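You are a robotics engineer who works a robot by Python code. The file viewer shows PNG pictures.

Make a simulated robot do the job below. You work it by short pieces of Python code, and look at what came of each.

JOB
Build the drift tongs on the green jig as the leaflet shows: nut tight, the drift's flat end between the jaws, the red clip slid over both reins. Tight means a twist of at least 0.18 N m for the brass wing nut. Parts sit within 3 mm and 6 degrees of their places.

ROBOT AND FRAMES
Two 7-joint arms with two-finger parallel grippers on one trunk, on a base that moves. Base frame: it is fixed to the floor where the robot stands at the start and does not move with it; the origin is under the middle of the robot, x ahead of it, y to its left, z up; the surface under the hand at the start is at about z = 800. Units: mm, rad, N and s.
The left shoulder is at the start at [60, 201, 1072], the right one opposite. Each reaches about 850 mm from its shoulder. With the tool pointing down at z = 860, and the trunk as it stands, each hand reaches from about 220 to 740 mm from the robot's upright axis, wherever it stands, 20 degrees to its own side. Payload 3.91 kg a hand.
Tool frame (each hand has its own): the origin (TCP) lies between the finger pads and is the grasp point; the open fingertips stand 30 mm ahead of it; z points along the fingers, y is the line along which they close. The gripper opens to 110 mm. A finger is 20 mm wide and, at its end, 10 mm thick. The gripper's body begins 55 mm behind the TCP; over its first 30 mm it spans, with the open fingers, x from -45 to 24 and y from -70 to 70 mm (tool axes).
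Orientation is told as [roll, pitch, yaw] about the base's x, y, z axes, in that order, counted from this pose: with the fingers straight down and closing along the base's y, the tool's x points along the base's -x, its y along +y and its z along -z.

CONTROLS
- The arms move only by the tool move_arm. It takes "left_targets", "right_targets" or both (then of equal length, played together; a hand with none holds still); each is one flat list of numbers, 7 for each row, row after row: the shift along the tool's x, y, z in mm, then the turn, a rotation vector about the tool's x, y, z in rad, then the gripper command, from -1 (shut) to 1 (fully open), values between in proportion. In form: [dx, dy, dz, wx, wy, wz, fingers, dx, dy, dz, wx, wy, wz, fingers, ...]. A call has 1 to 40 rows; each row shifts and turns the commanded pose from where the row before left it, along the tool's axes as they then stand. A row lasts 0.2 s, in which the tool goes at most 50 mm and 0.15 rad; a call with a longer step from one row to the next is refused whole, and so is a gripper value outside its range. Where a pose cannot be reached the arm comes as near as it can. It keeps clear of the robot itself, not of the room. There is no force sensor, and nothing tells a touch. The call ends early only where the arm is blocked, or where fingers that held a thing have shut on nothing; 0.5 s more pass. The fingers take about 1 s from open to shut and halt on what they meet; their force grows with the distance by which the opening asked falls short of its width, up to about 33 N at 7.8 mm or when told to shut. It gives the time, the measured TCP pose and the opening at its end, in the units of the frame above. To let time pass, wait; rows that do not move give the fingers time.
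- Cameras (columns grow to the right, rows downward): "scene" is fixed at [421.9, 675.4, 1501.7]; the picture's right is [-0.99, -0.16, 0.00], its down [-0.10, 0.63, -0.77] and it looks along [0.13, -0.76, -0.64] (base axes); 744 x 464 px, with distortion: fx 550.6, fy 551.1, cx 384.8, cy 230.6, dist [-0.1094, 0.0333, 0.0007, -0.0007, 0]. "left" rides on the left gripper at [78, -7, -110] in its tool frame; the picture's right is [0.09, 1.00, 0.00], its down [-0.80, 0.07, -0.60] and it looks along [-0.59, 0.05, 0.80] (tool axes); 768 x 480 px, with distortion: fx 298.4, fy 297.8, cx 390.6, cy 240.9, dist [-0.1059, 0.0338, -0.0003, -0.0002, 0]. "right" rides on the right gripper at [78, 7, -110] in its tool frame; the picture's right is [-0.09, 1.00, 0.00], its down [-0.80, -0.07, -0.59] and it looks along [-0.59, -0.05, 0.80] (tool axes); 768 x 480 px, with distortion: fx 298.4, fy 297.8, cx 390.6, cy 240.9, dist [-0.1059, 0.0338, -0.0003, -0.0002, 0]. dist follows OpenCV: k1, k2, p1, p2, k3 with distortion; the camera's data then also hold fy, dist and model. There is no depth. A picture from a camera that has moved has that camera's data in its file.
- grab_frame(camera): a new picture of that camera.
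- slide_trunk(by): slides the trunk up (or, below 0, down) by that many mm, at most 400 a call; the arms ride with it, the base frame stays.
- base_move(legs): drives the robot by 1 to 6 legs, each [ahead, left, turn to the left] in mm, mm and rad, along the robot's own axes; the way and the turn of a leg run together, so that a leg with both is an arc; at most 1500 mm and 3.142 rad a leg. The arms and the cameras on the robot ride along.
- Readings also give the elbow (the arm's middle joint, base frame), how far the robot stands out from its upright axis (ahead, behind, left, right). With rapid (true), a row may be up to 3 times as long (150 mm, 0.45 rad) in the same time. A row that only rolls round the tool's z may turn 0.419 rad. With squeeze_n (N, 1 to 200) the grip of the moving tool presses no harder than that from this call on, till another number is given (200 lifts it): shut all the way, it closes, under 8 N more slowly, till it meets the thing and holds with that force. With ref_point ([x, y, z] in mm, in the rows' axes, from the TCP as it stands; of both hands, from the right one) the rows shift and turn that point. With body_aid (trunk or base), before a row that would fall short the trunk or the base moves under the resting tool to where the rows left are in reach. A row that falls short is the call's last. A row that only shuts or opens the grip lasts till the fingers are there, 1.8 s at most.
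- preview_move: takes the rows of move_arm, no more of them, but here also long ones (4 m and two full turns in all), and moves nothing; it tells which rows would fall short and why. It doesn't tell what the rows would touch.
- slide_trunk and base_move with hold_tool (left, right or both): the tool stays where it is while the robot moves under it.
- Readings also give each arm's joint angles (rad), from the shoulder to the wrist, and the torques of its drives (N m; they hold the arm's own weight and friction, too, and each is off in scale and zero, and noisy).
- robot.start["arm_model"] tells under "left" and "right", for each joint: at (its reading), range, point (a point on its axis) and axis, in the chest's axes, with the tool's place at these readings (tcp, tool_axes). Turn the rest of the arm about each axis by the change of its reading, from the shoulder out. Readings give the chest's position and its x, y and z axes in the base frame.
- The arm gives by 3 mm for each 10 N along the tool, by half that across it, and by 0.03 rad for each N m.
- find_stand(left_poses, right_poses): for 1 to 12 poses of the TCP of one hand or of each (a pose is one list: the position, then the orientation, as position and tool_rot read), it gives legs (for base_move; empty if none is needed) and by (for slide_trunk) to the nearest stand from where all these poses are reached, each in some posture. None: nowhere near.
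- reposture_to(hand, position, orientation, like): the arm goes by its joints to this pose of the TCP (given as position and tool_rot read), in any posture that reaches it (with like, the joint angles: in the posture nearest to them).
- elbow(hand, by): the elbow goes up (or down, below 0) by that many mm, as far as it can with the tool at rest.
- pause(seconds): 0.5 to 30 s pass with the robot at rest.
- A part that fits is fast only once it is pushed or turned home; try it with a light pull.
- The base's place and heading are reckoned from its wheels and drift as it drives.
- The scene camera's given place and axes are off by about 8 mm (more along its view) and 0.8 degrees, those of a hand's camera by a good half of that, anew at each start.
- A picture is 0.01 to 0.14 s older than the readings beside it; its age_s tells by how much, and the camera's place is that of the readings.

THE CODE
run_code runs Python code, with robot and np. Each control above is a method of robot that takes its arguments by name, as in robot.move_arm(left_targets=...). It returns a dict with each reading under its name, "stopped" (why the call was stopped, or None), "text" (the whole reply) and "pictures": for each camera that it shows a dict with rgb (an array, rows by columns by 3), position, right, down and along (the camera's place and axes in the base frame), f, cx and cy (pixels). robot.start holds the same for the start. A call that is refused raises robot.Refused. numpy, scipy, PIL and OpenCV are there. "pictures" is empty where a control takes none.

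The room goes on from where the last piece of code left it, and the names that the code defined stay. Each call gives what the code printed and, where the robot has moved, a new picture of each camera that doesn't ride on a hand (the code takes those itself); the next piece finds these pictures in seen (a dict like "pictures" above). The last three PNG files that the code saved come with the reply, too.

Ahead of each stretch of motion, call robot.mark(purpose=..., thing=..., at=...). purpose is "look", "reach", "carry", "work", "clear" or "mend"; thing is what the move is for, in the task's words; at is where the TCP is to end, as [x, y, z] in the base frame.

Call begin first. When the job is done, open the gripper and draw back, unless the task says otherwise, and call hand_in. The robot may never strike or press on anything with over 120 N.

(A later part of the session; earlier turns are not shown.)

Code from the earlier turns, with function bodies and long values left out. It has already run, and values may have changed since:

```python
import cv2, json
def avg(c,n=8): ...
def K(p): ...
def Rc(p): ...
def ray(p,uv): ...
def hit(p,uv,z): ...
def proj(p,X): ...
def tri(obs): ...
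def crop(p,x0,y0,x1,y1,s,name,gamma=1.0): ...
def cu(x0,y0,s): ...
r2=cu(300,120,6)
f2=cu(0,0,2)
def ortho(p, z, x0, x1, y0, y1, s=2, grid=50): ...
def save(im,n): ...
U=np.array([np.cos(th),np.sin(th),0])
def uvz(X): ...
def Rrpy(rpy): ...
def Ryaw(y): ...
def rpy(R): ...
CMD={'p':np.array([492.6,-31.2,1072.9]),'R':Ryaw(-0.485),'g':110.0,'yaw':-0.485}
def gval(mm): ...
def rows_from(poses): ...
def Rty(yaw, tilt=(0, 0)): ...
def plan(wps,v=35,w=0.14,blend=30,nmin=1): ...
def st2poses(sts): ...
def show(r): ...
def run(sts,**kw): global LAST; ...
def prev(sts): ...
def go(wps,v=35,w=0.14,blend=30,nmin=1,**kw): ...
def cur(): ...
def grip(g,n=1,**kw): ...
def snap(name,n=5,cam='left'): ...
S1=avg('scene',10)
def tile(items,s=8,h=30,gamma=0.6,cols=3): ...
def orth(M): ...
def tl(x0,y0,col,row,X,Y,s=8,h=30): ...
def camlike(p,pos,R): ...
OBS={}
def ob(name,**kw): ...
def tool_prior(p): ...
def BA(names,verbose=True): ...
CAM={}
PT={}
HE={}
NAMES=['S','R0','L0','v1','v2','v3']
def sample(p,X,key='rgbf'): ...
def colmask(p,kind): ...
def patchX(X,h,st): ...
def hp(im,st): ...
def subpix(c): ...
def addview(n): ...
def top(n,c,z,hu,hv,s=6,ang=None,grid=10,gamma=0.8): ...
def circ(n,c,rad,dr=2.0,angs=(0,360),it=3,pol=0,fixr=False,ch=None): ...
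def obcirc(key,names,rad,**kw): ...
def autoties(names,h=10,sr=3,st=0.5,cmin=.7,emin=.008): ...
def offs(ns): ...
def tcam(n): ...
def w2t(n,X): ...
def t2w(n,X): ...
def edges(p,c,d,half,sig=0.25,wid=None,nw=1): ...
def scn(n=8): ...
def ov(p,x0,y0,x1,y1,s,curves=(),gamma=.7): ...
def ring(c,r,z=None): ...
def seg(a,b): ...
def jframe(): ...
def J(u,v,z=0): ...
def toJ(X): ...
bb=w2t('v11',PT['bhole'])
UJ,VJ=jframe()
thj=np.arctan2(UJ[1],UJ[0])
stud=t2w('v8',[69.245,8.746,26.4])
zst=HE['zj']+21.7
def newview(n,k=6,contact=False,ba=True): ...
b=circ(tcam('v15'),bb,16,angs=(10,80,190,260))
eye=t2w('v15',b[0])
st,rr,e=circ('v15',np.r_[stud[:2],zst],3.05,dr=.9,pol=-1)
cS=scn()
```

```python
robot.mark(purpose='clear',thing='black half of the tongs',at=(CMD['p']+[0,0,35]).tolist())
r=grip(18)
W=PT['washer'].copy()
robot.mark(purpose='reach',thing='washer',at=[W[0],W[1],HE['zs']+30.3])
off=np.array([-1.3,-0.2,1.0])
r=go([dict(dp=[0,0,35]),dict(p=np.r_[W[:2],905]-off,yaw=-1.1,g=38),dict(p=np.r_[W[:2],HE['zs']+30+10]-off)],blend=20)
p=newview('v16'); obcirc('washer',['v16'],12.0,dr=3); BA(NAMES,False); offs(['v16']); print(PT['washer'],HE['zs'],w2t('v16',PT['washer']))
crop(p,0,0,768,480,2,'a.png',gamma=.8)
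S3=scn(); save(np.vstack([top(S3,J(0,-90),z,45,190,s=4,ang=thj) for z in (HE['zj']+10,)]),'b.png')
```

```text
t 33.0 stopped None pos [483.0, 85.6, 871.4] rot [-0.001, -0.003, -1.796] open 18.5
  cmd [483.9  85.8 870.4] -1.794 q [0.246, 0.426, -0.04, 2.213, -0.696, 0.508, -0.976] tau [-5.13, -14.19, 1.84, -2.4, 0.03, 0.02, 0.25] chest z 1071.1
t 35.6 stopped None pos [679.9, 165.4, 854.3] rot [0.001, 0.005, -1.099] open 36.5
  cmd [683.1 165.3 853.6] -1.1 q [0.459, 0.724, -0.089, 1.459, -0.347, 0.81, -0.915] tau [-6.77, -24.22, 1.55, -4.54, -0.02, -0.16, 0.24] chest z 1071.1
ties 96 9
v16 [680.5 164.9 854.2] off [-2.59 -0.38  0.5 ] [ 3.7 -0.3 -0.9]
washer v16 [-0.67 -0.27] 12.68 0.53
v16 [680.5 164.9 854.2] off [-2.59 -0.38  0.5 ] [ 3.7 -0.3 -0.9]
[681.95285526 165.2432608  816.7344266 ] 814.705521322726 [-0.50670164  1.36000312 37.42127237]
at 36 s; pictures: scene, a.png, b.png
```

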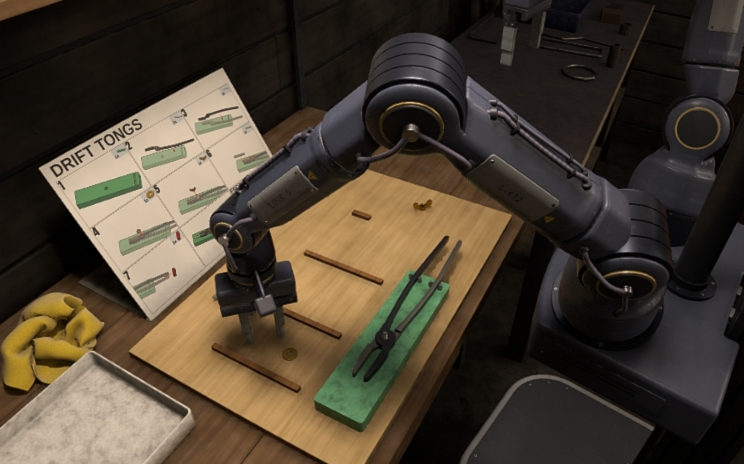

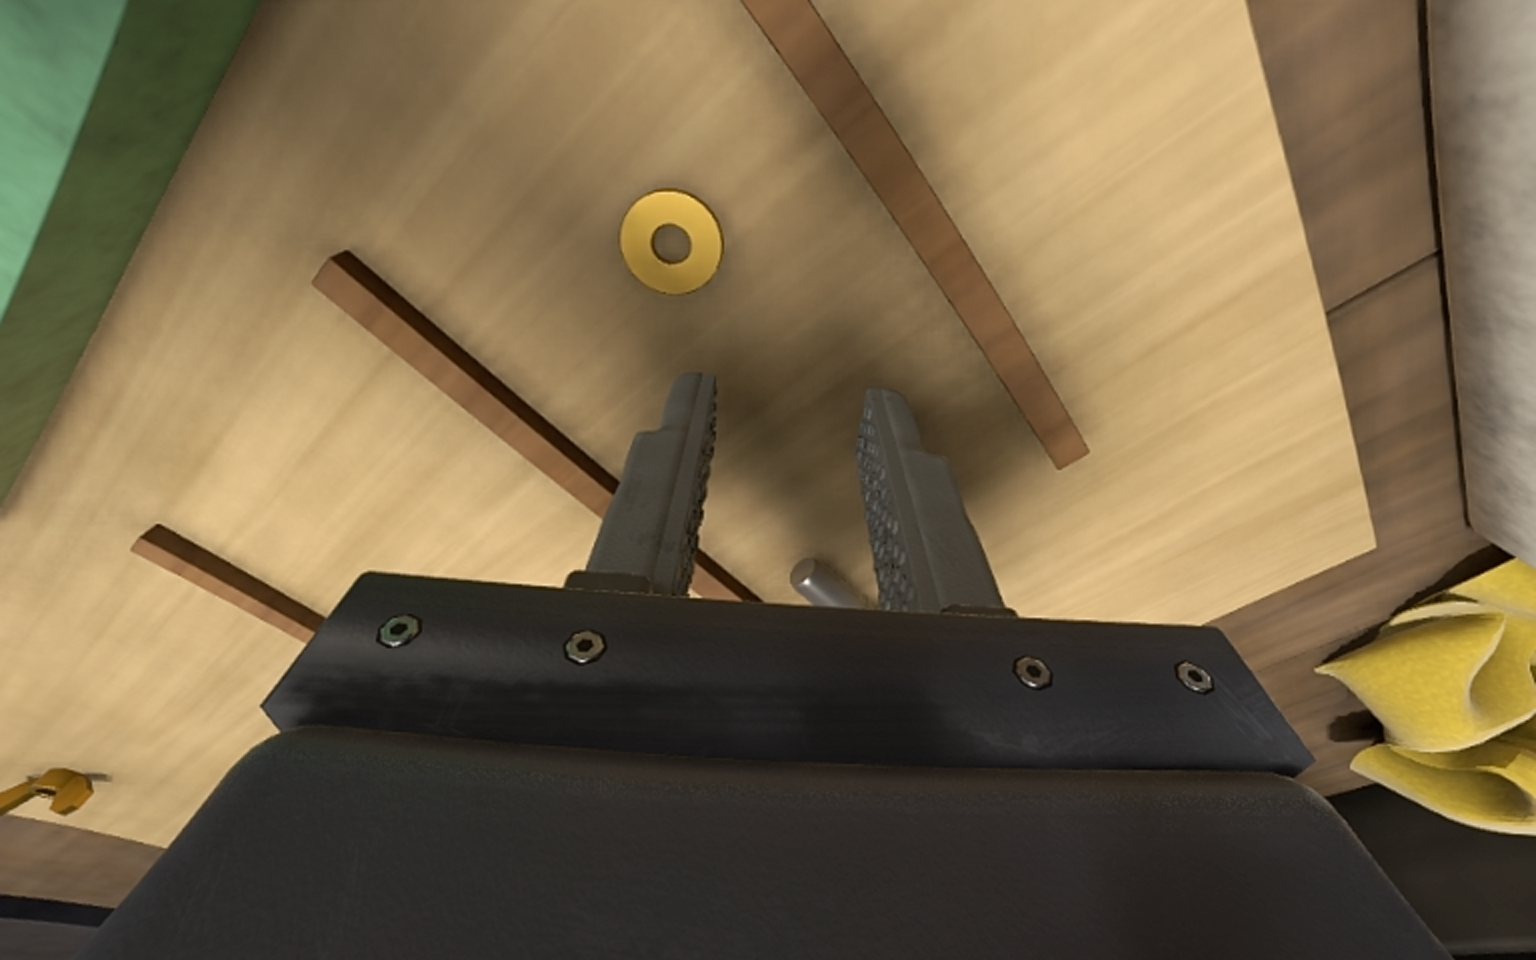

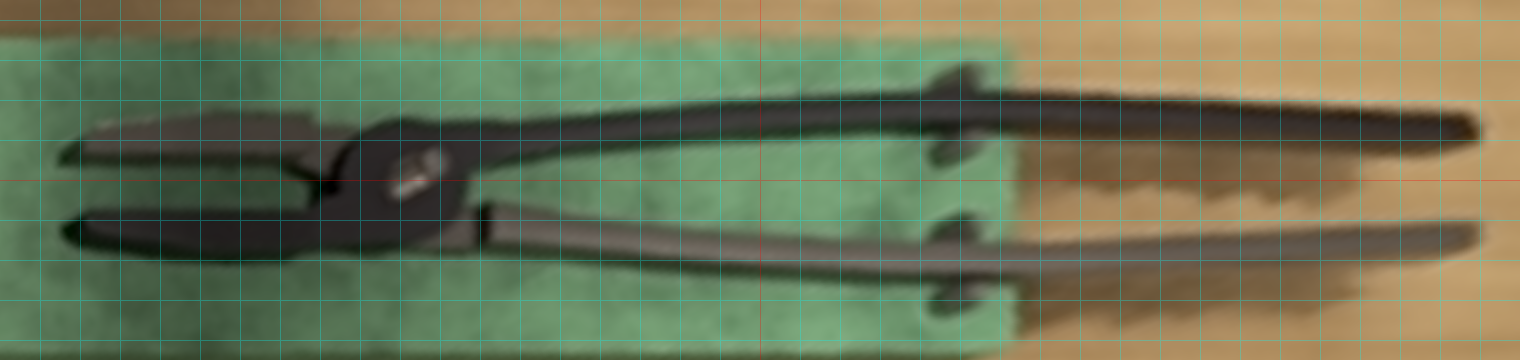

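```python
W=hit(CAM['v16'],f2(671,243),816.7); W,rr,e=circ('v16',W,12); print(W,rr,e,uvz(W),circ('v16',W,4.5,dr=1.2))
print('v16' in OBS['washer'])
crop(S3,190,150,470,440,4,'a.png')
d=np.abs(S3['rgbf']-S1['rgbf']).sum(-1); save(cv2.resize(np.clip(d*2,0,255).astype(np.uint8),None,fx=2,fy=2),'b.png')
```

```text
[634.98472595 185.56839861 816.7       ] 11.71 0.05 [542.  379.4 816.7] (array([634.99704168, 185.61906678, 816.7       ]), 4.75, 0.05)
False
at 36 s; pictures: a.png, b.png
```

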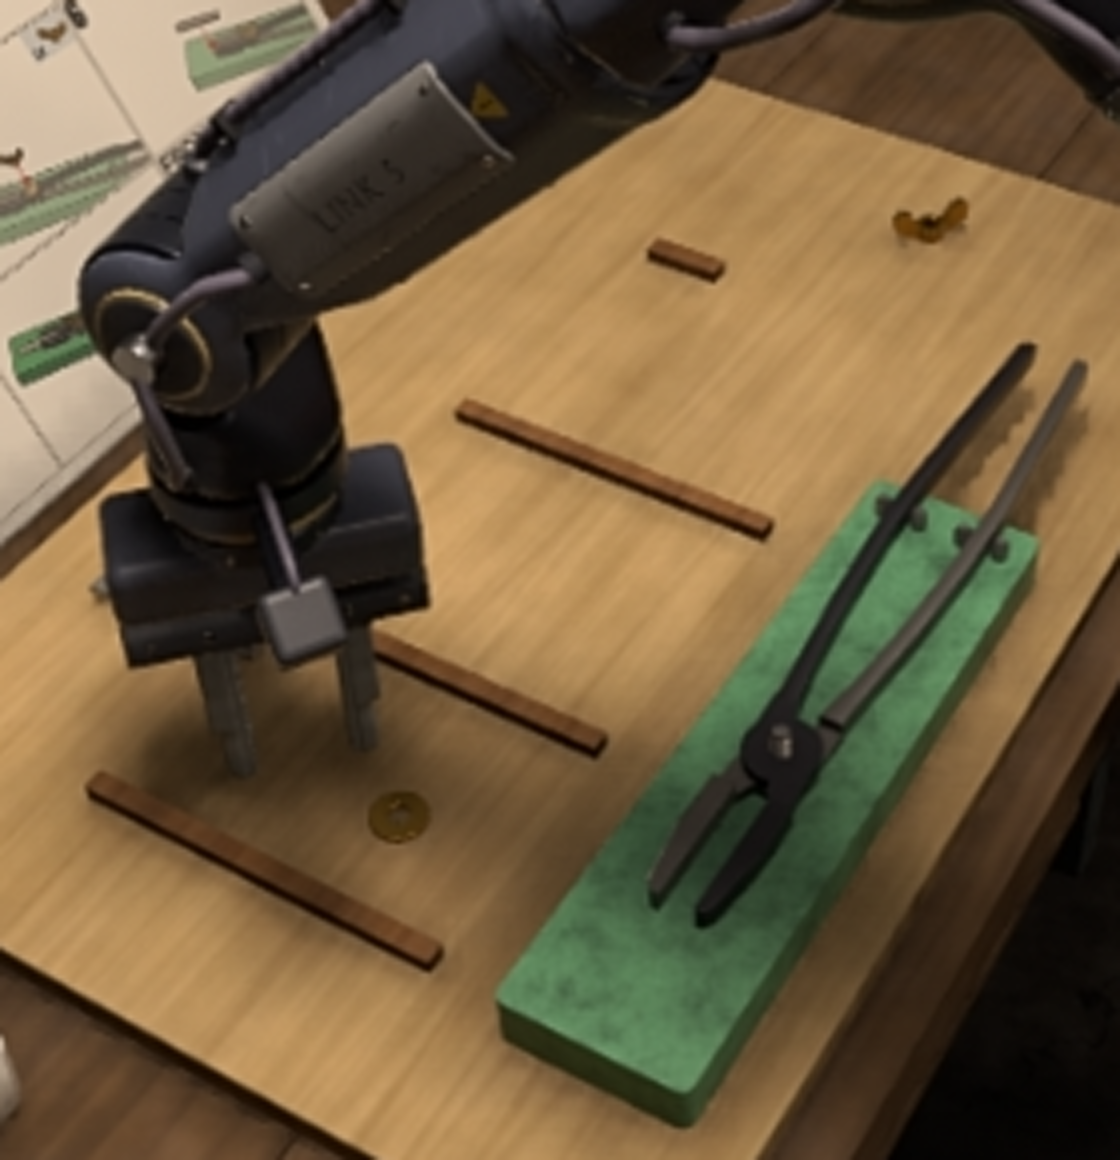

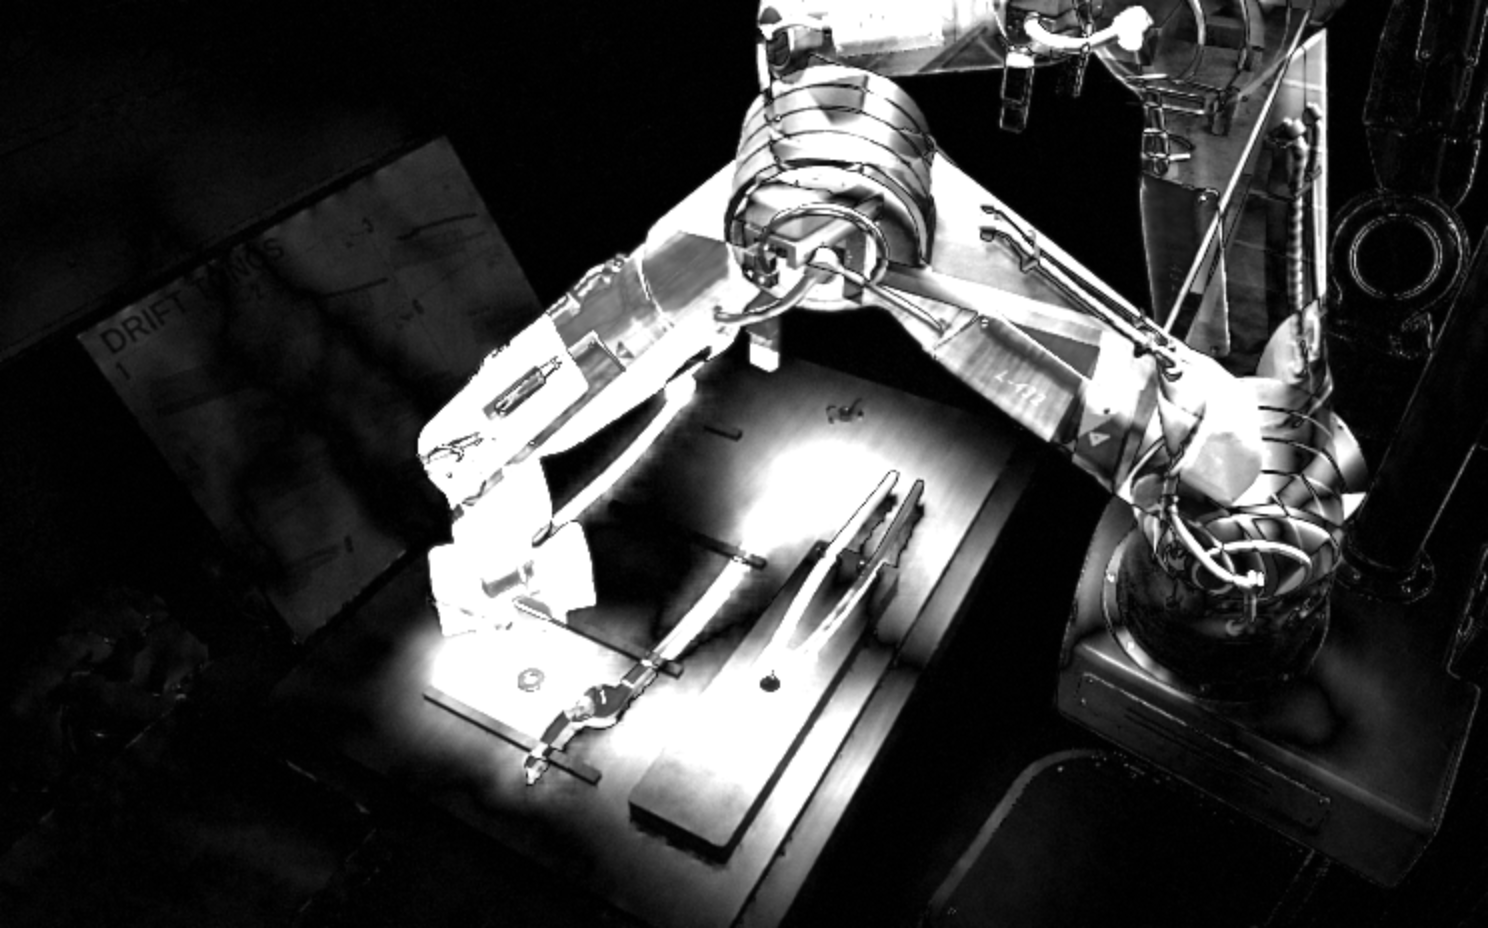

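```python
off=np.array([-1.8,-0.3,0.6])
robot.mark(purpose='reach',thing='washer',at=[W[0],W[1],HE['zs']+30.2])
r=go([dict(p=np.r_[W[:2],HE['zs']+40]-off),dict(p=np.r_[W[:2],HE['zs']+30.2]-off)],v=12,blend=6)
p=newview('v17'); W,rr,e=circ('v17',W,11.8); print(W,rr,e,w2t('v17',W),HE['zs'])
crop(p,300,130,490,270,7,'a.png',gamma=.7)
```

```text
t 37.3 stopped None pos [634.2, 186.5, 844.1] rot [0.004, 0.004, -1.102] open 36.5
  cmd [636.8 185.9 844.3] -1.1 q [0.496, 0.644, -0.11, 1.651, -0.37, 0.684, -0.925] tau [-5.23, -21.83, 1.62, -4.22, 0.04, -0.01, 0.25] chest z 1071.1
ties 100 9
v17 [634.9 186.  845. ] off [-1.93  0.09  0.71] [ 3.2 -2.  -1. ]
[635.07665859 185.26339042 816.7       ] 11.94 0.12 [-0.7716976  -0.20770437 28.31280492] 814.7051272118903
at 37 s; pictures: scene, a.png
```

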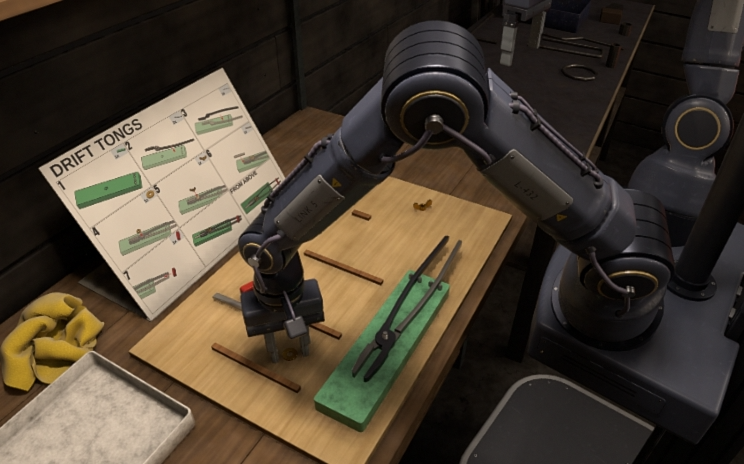

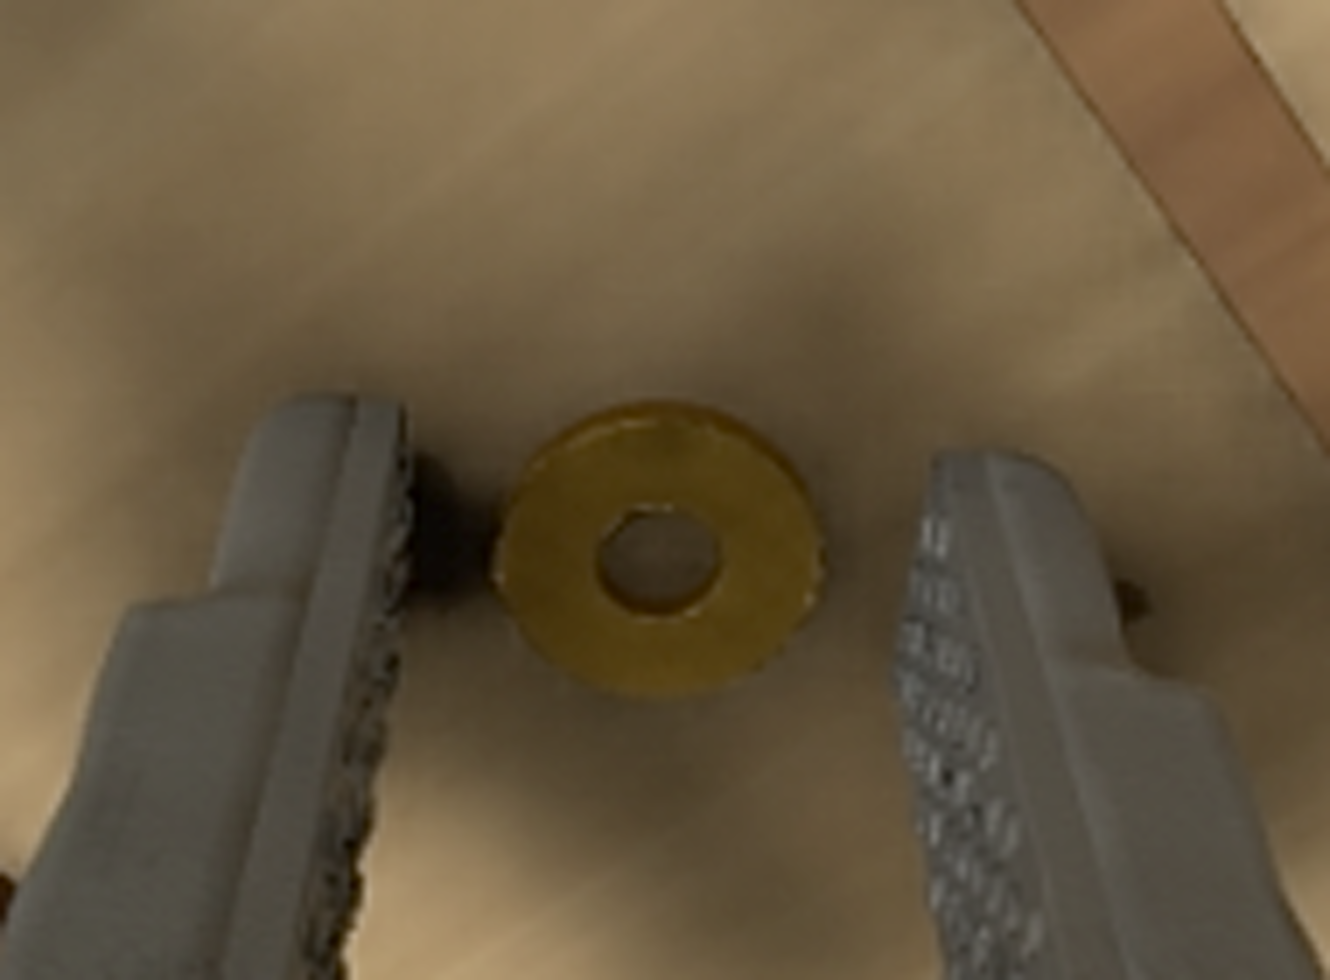

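```python
s1=cur(); s1[2]-=0.5; s2=s1.copy(); s2[6]=0
r=run([s1,s2,s2,s2,s2],squeeze_n=12)
p=snap('v18'); crop(p,300,130,490,270,5,'b.png',gamma=.7)
if 18<r['left_opening']<26:
    robot.mark(purpose='carry',thing='washer',at=[stud[0],stud[1],HE['zj']+12.5+30])
    r=go([dict(dp=[0,0,20])],v=15)
    p=snap('v19'); crop(p,300,130,490,270,5,'a.png',gamma=.7)
    print(circ(tcam('v19'),[-.8,0,28],4.6,dr=1.5))
```

```text
t 39.8 stopped None pos [634.9, 186.6, 845.3] rot [-0.005, 0.001, -1.099] open 22.8
  cmd [636.8 185.9 843.8] -1.1 q [0.504, 0.648, -0.101, 1.642, -0.36, 0.696, -0.935] tau [-5.92, -21.6, 1.82, -4.5, 0.04, -0.06, 0.22] chest z 1071.1
t 40.9 stopped None pos [634.4, 186.0, 866.4] rot [-0.006, 0.0, -1.102] open 22.8
  cmd [636.8 185.9 863.8] -1.1 q [0.496, 0.602, -0.096, 1.644, -0.354, 0.74, -0.941] tau [-5.34, -21.63, 2.01, -4.52, 0.14, 0.04, 0.17] chest z 1071.1
(array([-0.08896639, -0.0928267 , 28.        ]), 4.78, 0.12)
at 41 s; pictures: scene, b.png, a.png
```

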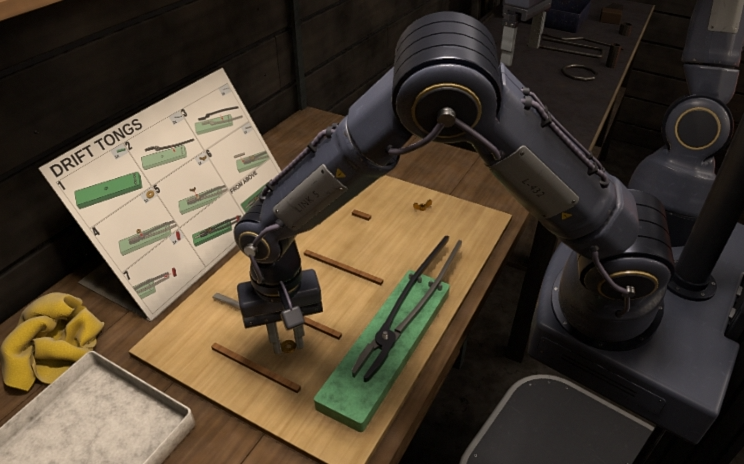

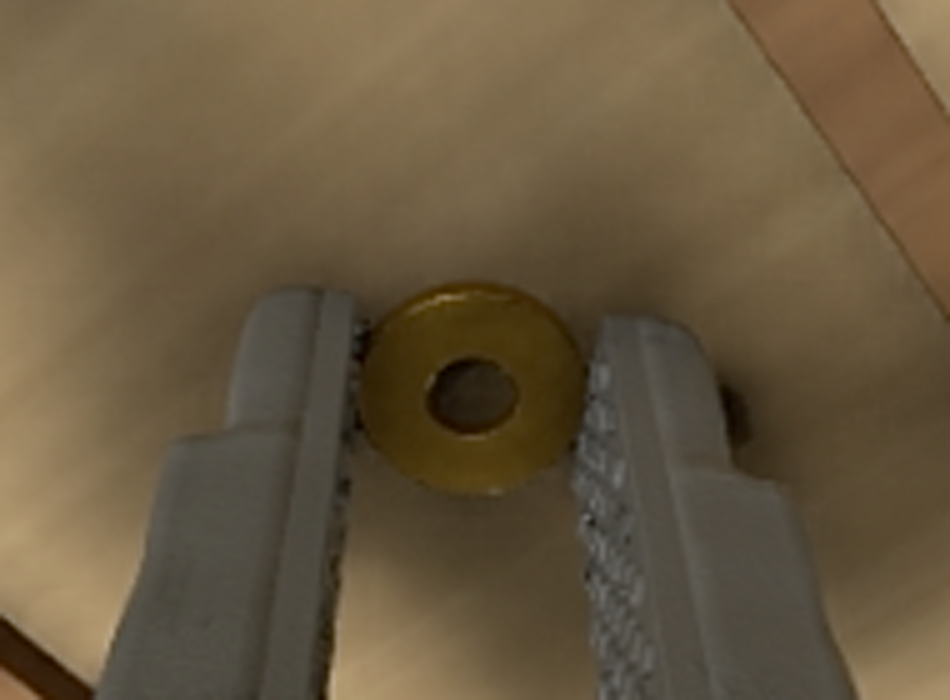

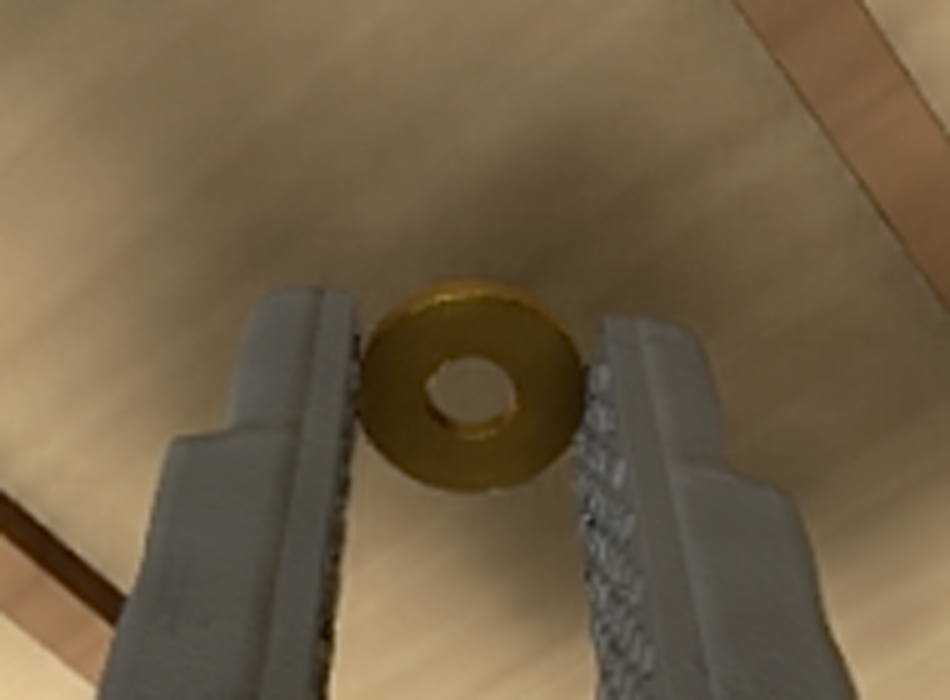

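```python
wt=circ(tcam('v19'),[-.6,0,28.3],11.85,dr=1.2,angs=(120,240),fixr=True); print(wt); wt=wt[0]
UJ,VJ=jframe(); stud=J(-0.4,-0.15,21.8); yaw=-0.5
off=np.array([-0.9,-0.3,1.0])
tp=stud-Ryaw(yaw)@wt; tp[2]=stud[2]+30+3
r=go([dict(dp=np.r_[-15*U[:2],45]),dict(p=tp-off+[0,0,18],yaw=yaw),dict(p=tp-off)],v=30,blend=25)
p=newview('v20'); crop(p,0,0,768,480,2,'a.png',gamma=.8)
print(toJ(t2w('v20',wt)))
save(ov(p,330,150,460,250,9,[ring(J(-0.4,-0.15,21.8),3.05),ring(J(-0.6,-0.4,12),16),ring(t2w('v20',wt),4.6)]),'b.png')
```

```text
(array([-0.10646669,  0.03101522, 28.3       ]), 11.85, 0.05)
t 43.2 stopped None pos [490.1, 153.7, 893.8] rot [-0.001, 0.002, -0.501] open 22.8
  cmd [491.2 153.7 893.5] -0.5 q [0.229, 0.295, -0.283, 2.196, -0.449, 0.539, -0.136] tau [-3.19, -13.28, 1.39, -3.51, 0.16, 0.07, 0.19] chest z 1071.1
ties 100 9
v20 [490.4 153.4 894.5] off [-0.73 -0.29  1.02] [-1.2  0.4 -0. ]
[-0.22 -0.11 26.56]
at 43 s; pictures: scene, a.png, b.png
```

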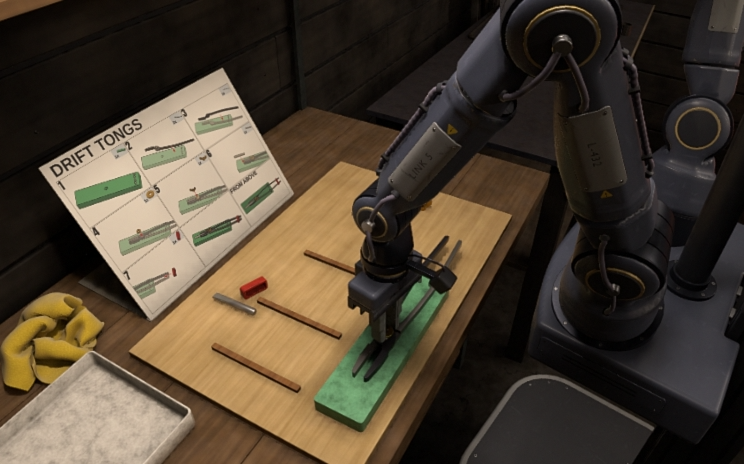

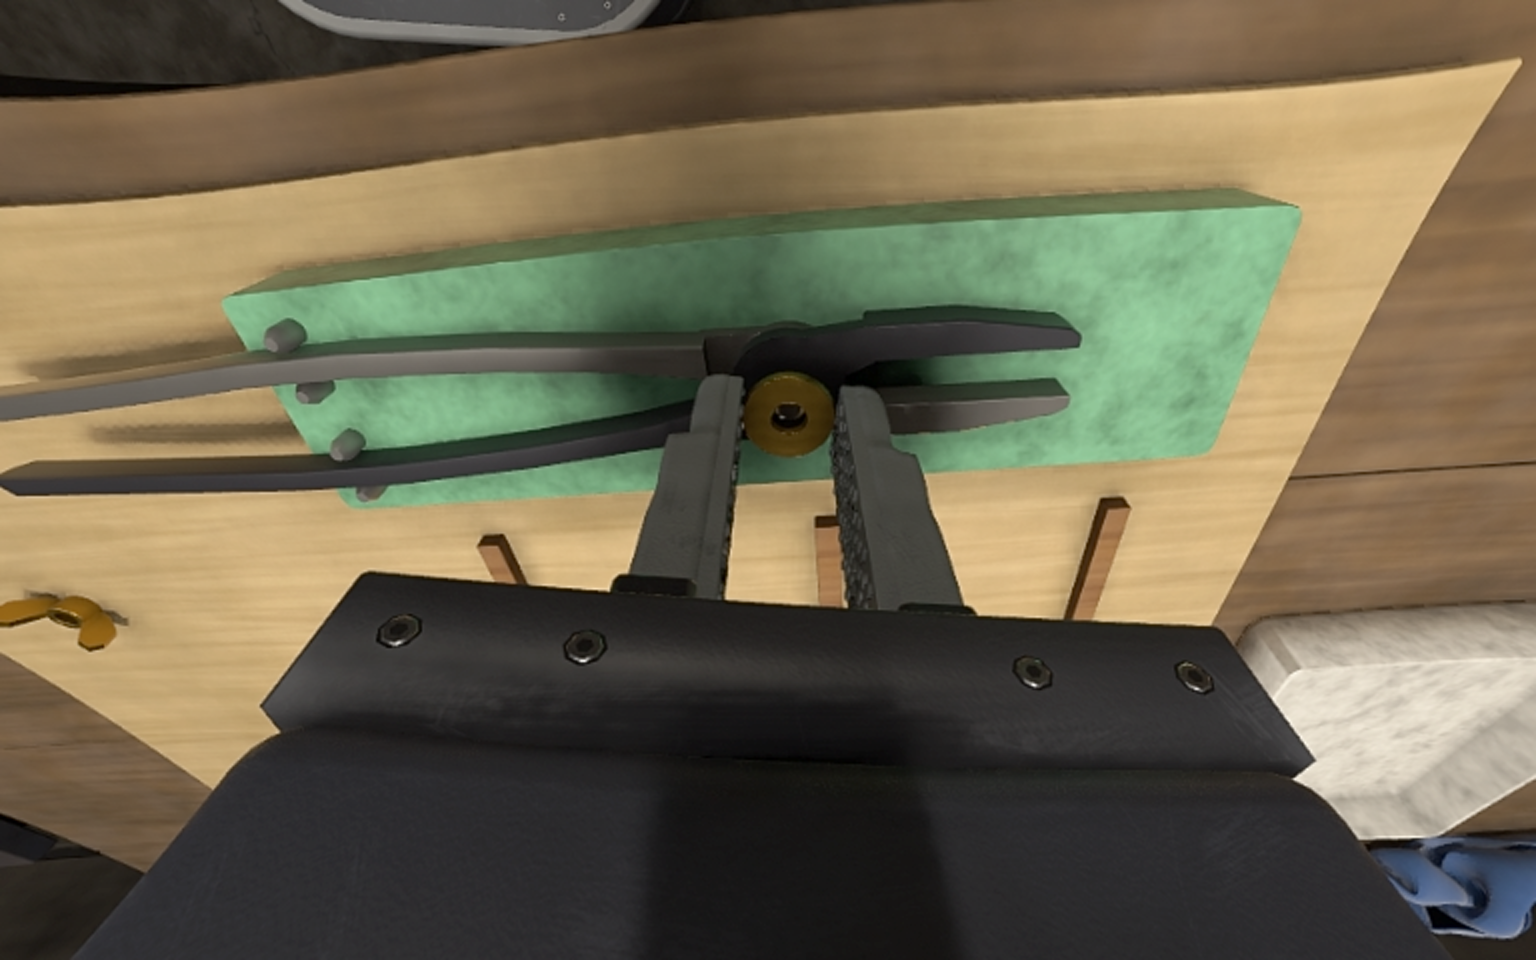

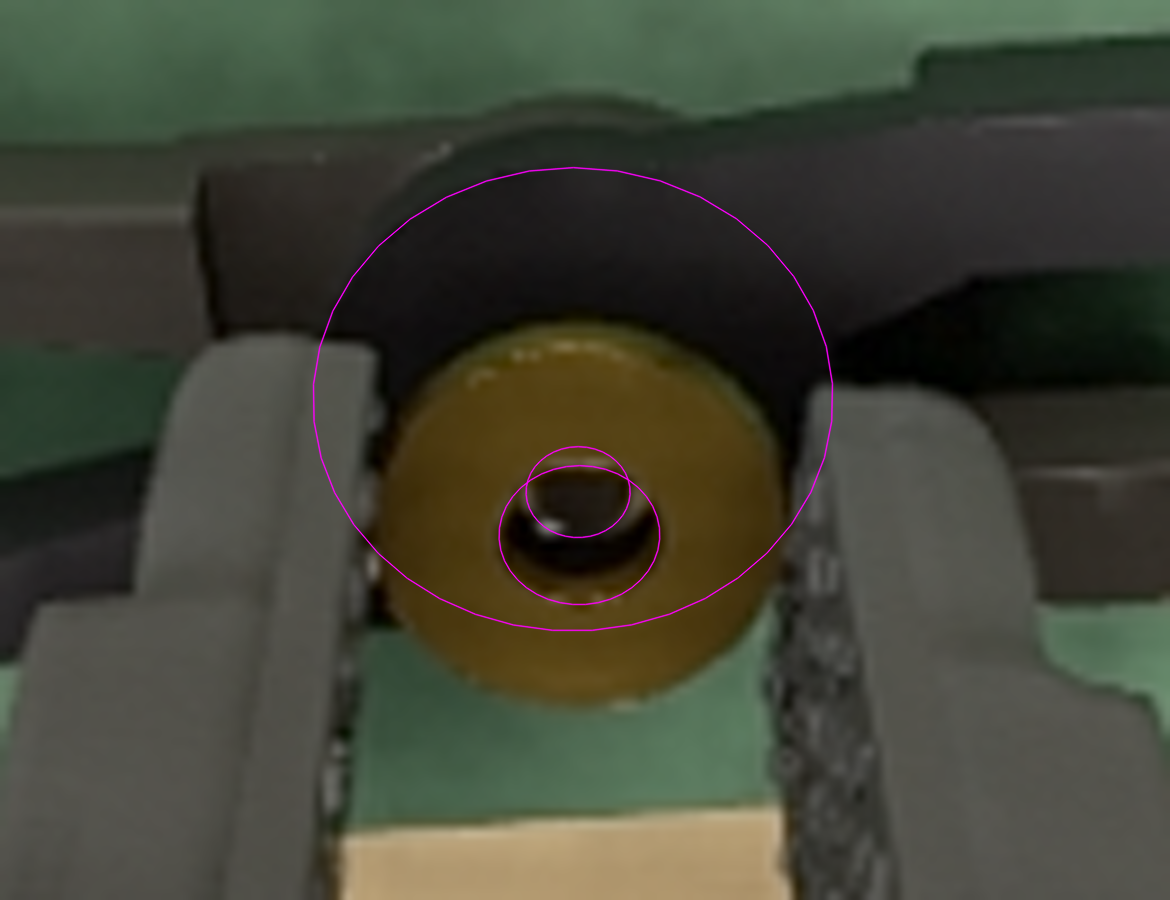

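```python
r=go([dict(dp=[0,0,-11.9])],v=4)
p=newview('v21'); print(toJ(t2w('v21',wt)))
save(ov(p,330,150,460,250,9,[]),'b.png')
Nn=hit(CAM['v10'],f2(1268,64),824)
X,e=tri([(CAM['v10'],f2(1268,64)),(CAM['v1'],f2(492,324)),(CAM['L0'],f2(122,290)),(CAM['R0'],r2(390,199))]); print(X,e); PT['nut']=X
save(tile([(CAM[n],proj(CAM[n],X)) for n in ['v10','v1','L0','S','v20','v16']],s=6,h=44,gamma=.8),'a.png')
```

```text
t 44.7 stopped None pos [490.5, 153.8, 883.6] rot [-0.001, 0.002, -0.502] open 22.8
  cmd [491.2 153.7 881.6] -0.5 q [0.237, 0.33, -0.288, 2.199, -0.456, 0.497, -0.131] tau [-2.89, -12.64, 1.11, -2.4, 0.07, -0.16, 0.18] chest z 1071.1
ties 101 10
v21 [490.3 153.1 883.4] off [-0.89 -0.6   1.86] [-0.9  0.6 -0.6]
[-0.28 -0.57 15.45]
[ 475.76495652 -226.49633185  823.53298769] [0.64, 0.75, 0.34, 0.23]
at 45 s; pictures: scene, b.png, a.png
```

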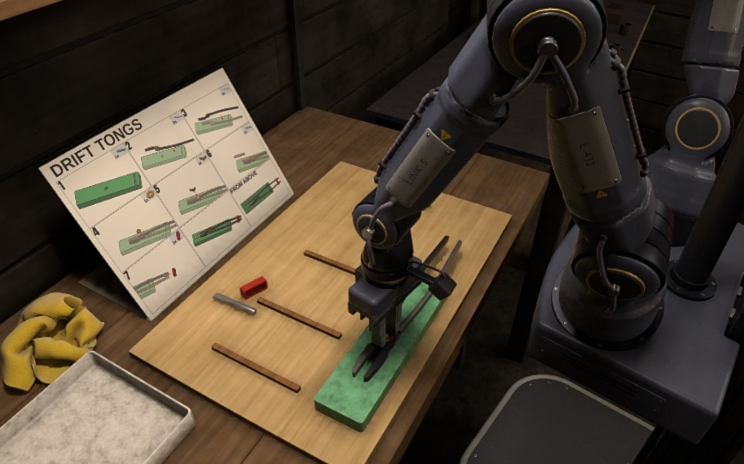

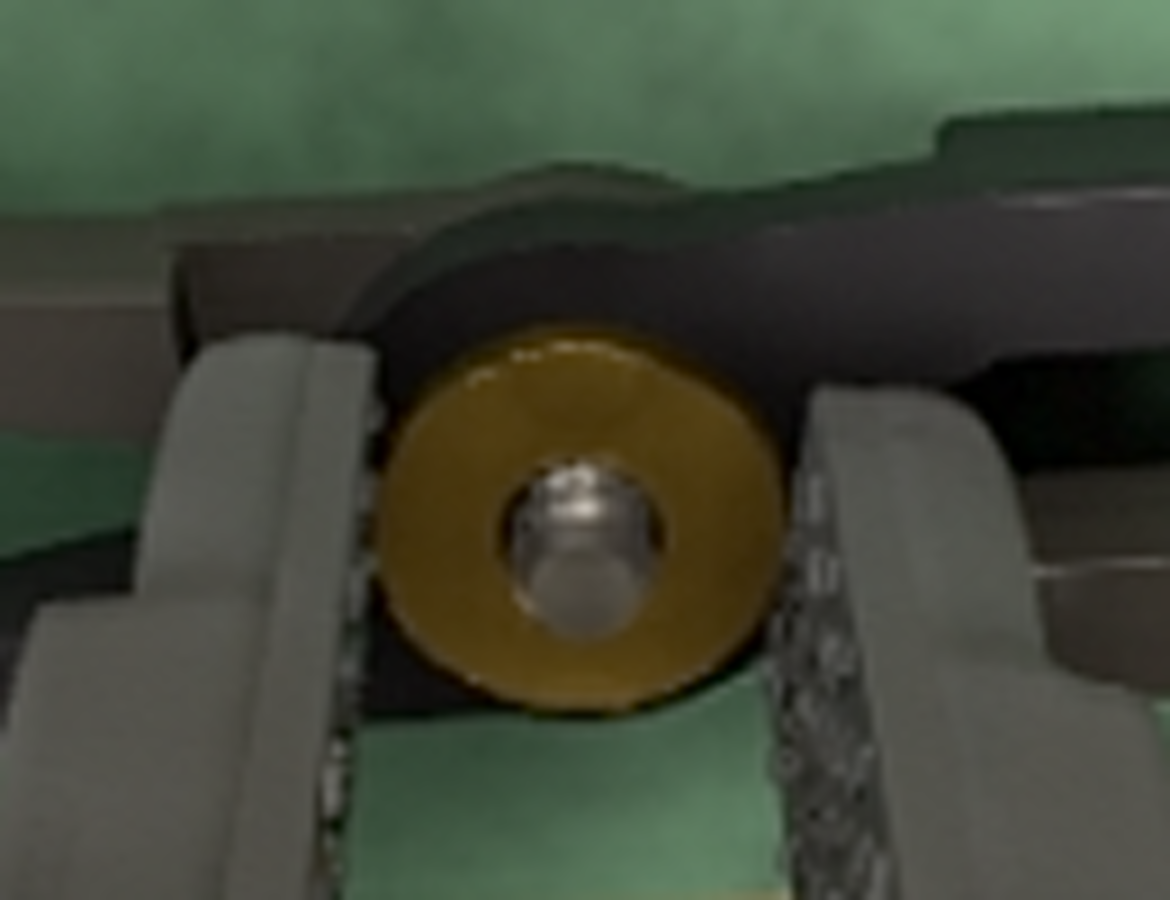

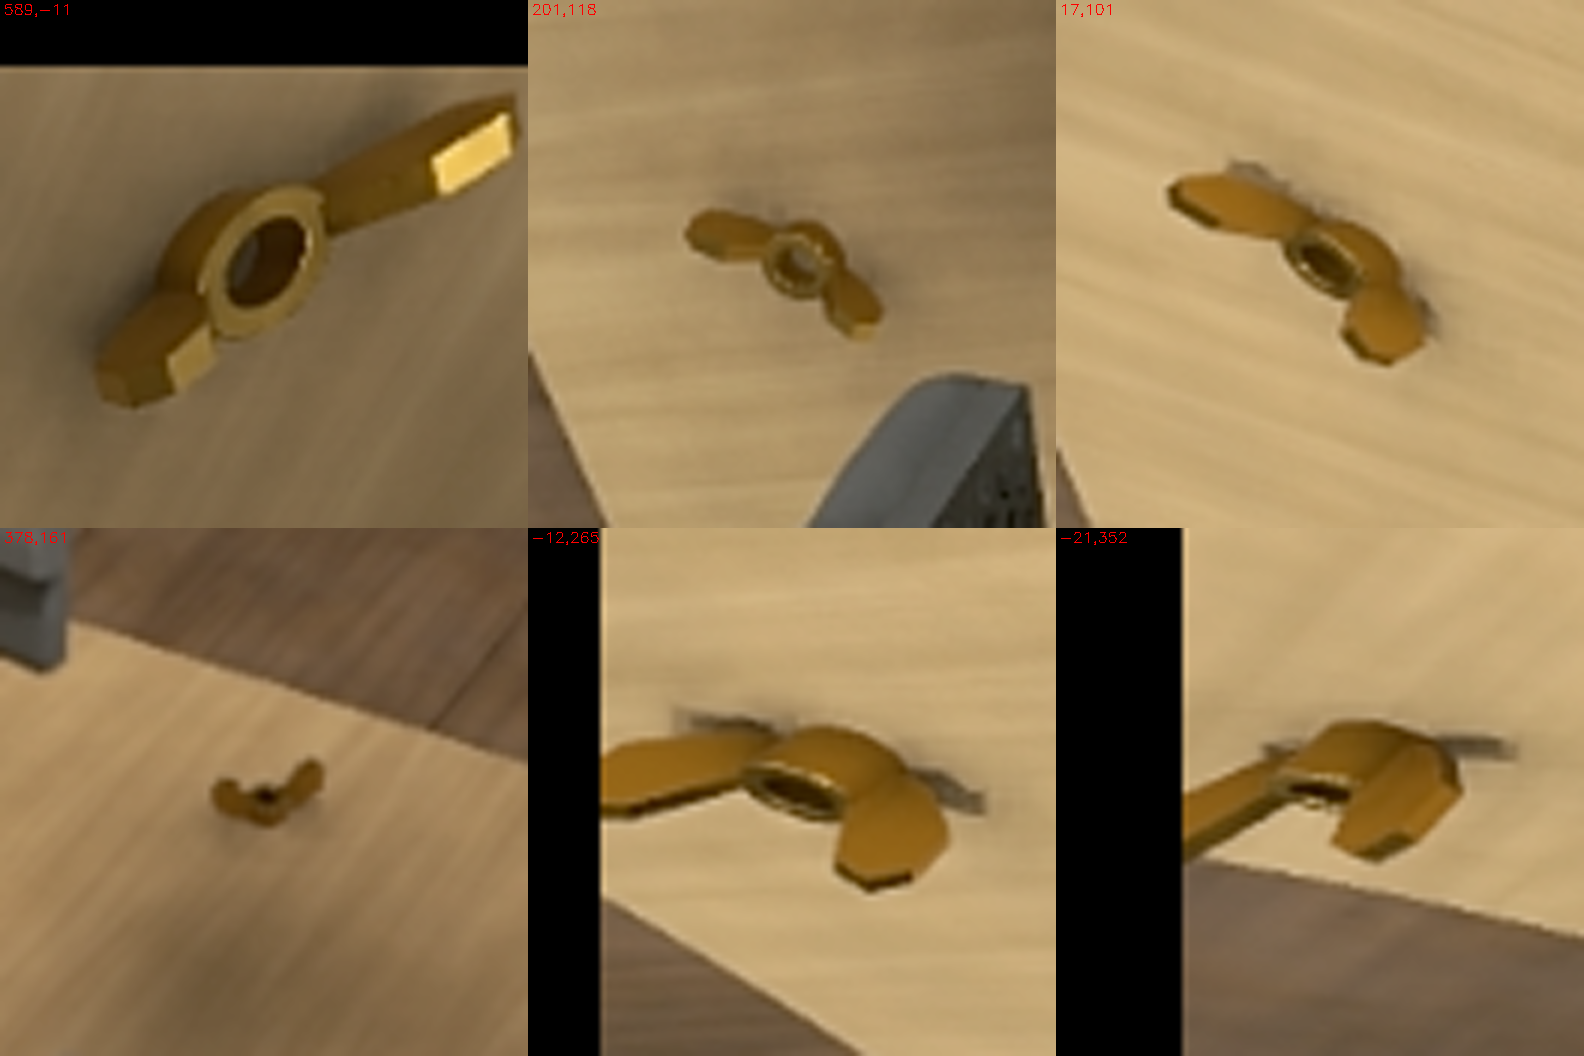

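```python
t_=cu(589,-11,6); a=hit(CAM['v10'],t_(471,155),834.5); b_=hit(CAM['v10'],t_(190,360),834.5); print(a,b_,(a+b_)/2)
ny=np.arctan2(*(b_-a)[[1,0]]); print(ny)
robot.mark(purpose='clear',thing='washer',at=(CMD['p']+[0,0,30]).tolist())
s1=cur(); s1[2]-=0.6; s2=s1.copy(); s2[6]=34
r=run([s1,s2],squeeze_n=200)
N=PT['nut'].copy(); off=np.array([-1.3,0.3,0.8])
robot.mark(purpose='reach',thing='brass wing nut',at=[N[0],N[1],HE['zs']+32.5])
sts=plan([dict(dp=[0,0,35]),dict(p=np.r_[N[:2],915]-off,yaw=ny),dict(p=np.r_[N[:2],880]-off)],blend=22,v=42); prev(sts)
r=run(sts)
p=newview('v22'); crop(p,0,0,768,480,2,'a.png',gamma=.8)
S4=scn(); crop(S4,340,300,430,390,10,'b.png',gamma=.7)
```

```text
[ 464.47750292 -234.69756145  834.5       ] [ 489.46956968 -218.91791792  834.5       ] [ 476.9735363  -226.80773969  834.5       ]
0.5631783914493147
t 45.4 stopped None pos [490.2, 152.1, 882.5] rot [-0.003, 0.003, -0.502] open 34.3
  cmd [491.2 153.7 881. ] -0.5 q [0.239, 0.333, -0.288, 2.199, -0.456, 0.494, -0.133] tau [-3.95, -12.81, 0.92, -2.69, -0.05, -0.02, 0.29] chest z 1071.1
every row is in reach
t 49.2 stopped None pos [477.4, -226.9, 880.9] rot [0.001, 0.001, 0.563] open 34.3
  cmd [ 477.1 -226.8  879.2] 0.563 q [-0.597, 0.96, -0.269, 1.567, -0.138, 0.782, 1.576] tau [-6.88, -22.29, 0.85, -4.92, 0.09, -0.14, 0.18] chest z 1071.4
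ties 103 10
v22 [ 477.1 -226.6  880.3] off [0.05 0.21 1.13] [ 0.8  0.8 -1.1]
at 49 s; pictures: scene, a.png, b.png
```

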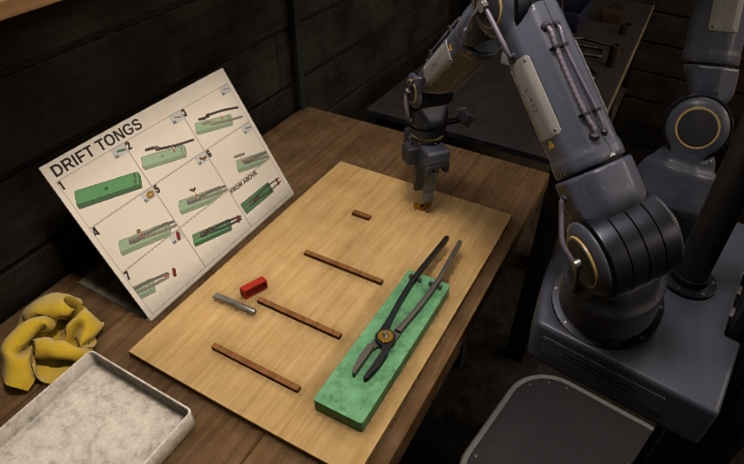

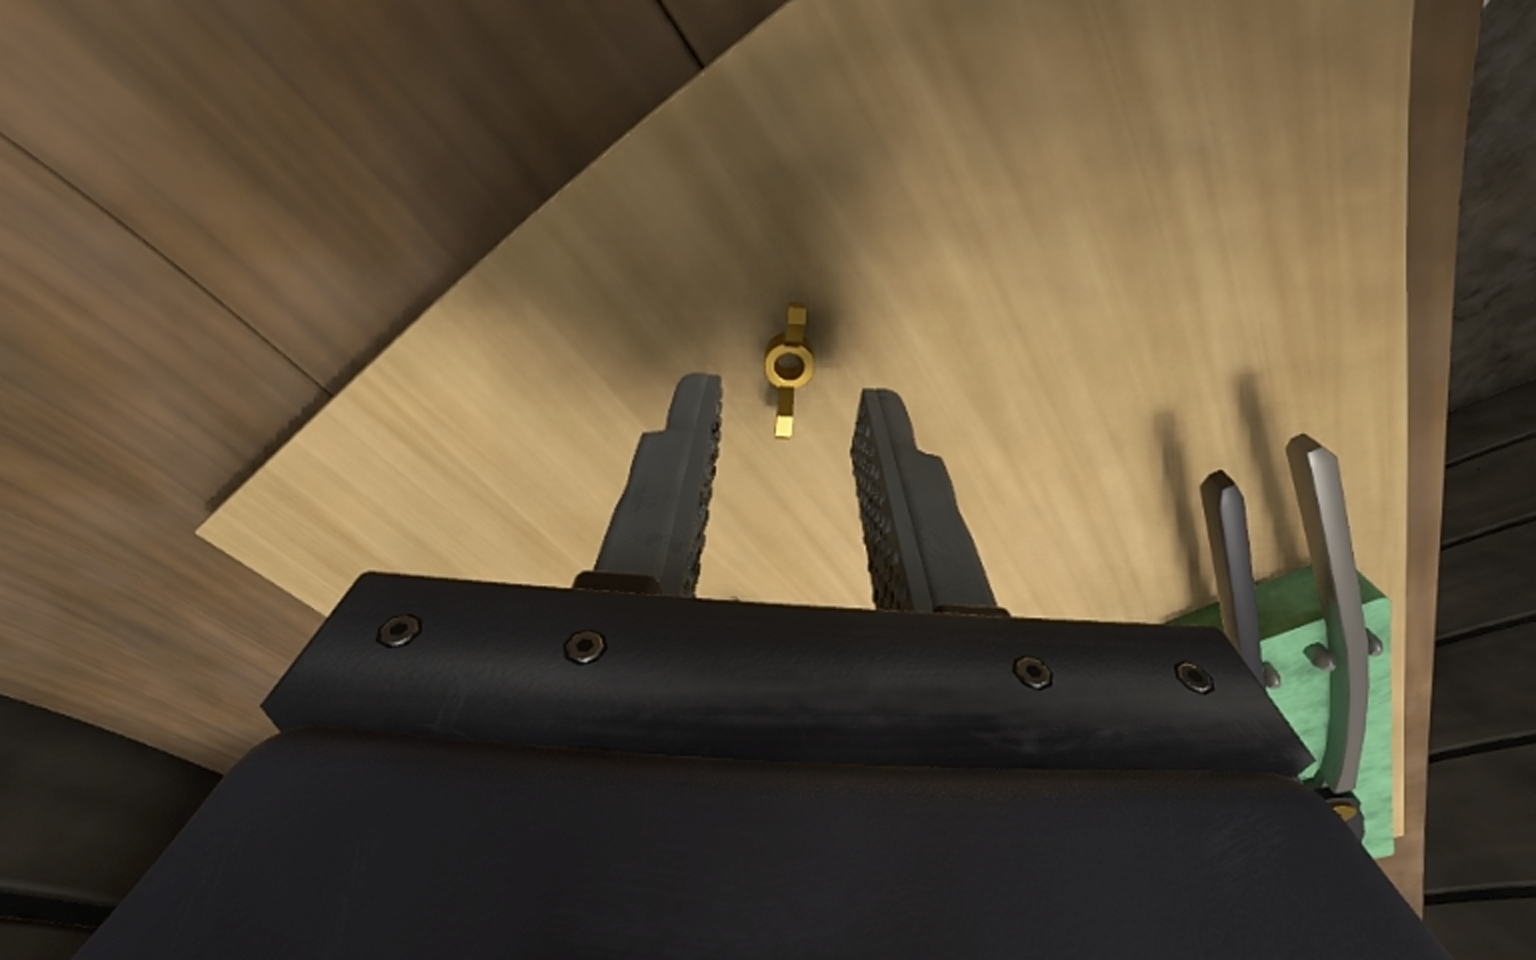

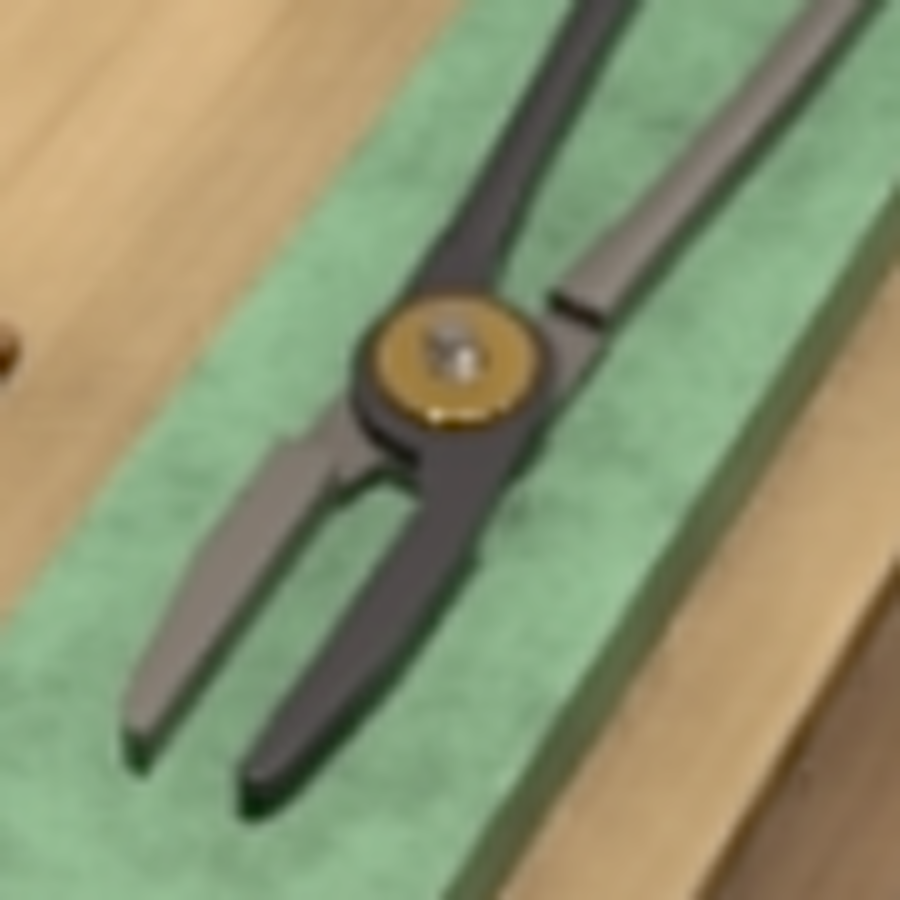

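```python
ob('sheetFR',v22=f2(195,533))
ob('nut',v10=f2(1268,64),v1=f2(492,324),v22=f2(789,366))
BA(NAMES,False); print(PT['nut'])
obcirc('nut',['v10','v22'],4.1,dr=1.2,pol=1); BA(NAMES,False); print(PT['nut'],w2t('v22',PT['nut'])); offs(['v22'])
N=PT['nut']; print(circ('v22',N,7,dr=1.2,angs=(-50,0,60,120)))
wd=np.array([np.cos(ny),np.sin(ny),0])
save(np.hstack([ov(CAM['v22'],370,140,420,230,12,[]),ov(CAM['v22'],370,140,420,230,12,[ring(N,7),ring(N,7.5,HE['zs']),N+15*wd+[0,0,11],N-15*wd+[0,0,11]])]),'a.png')
crop(CAM['v22'],580,190,720,330,8,'b.png',gamma=.7)
```

```text
[ 475.68885444 -227.00247772  823.65755273]
nut v10 [0.54 0.25] 4.5 0.05
nut v22 [ 0.14 -0.  ] 4.53 0.06
[ 475.96019848 -226.74158476  823.11966819] [ 1.036001    0.40736975 57.20835263]
v22 [ 477.1 -226.6  880.3] off [0.03 0.22 1.13] [ 0.7  0.8 -1.2]
(array([ 476.37896099, -226.61291661,  823.11966819]), 7.0, 0.07)
at 49 s; pictures: a.png, b.png
```

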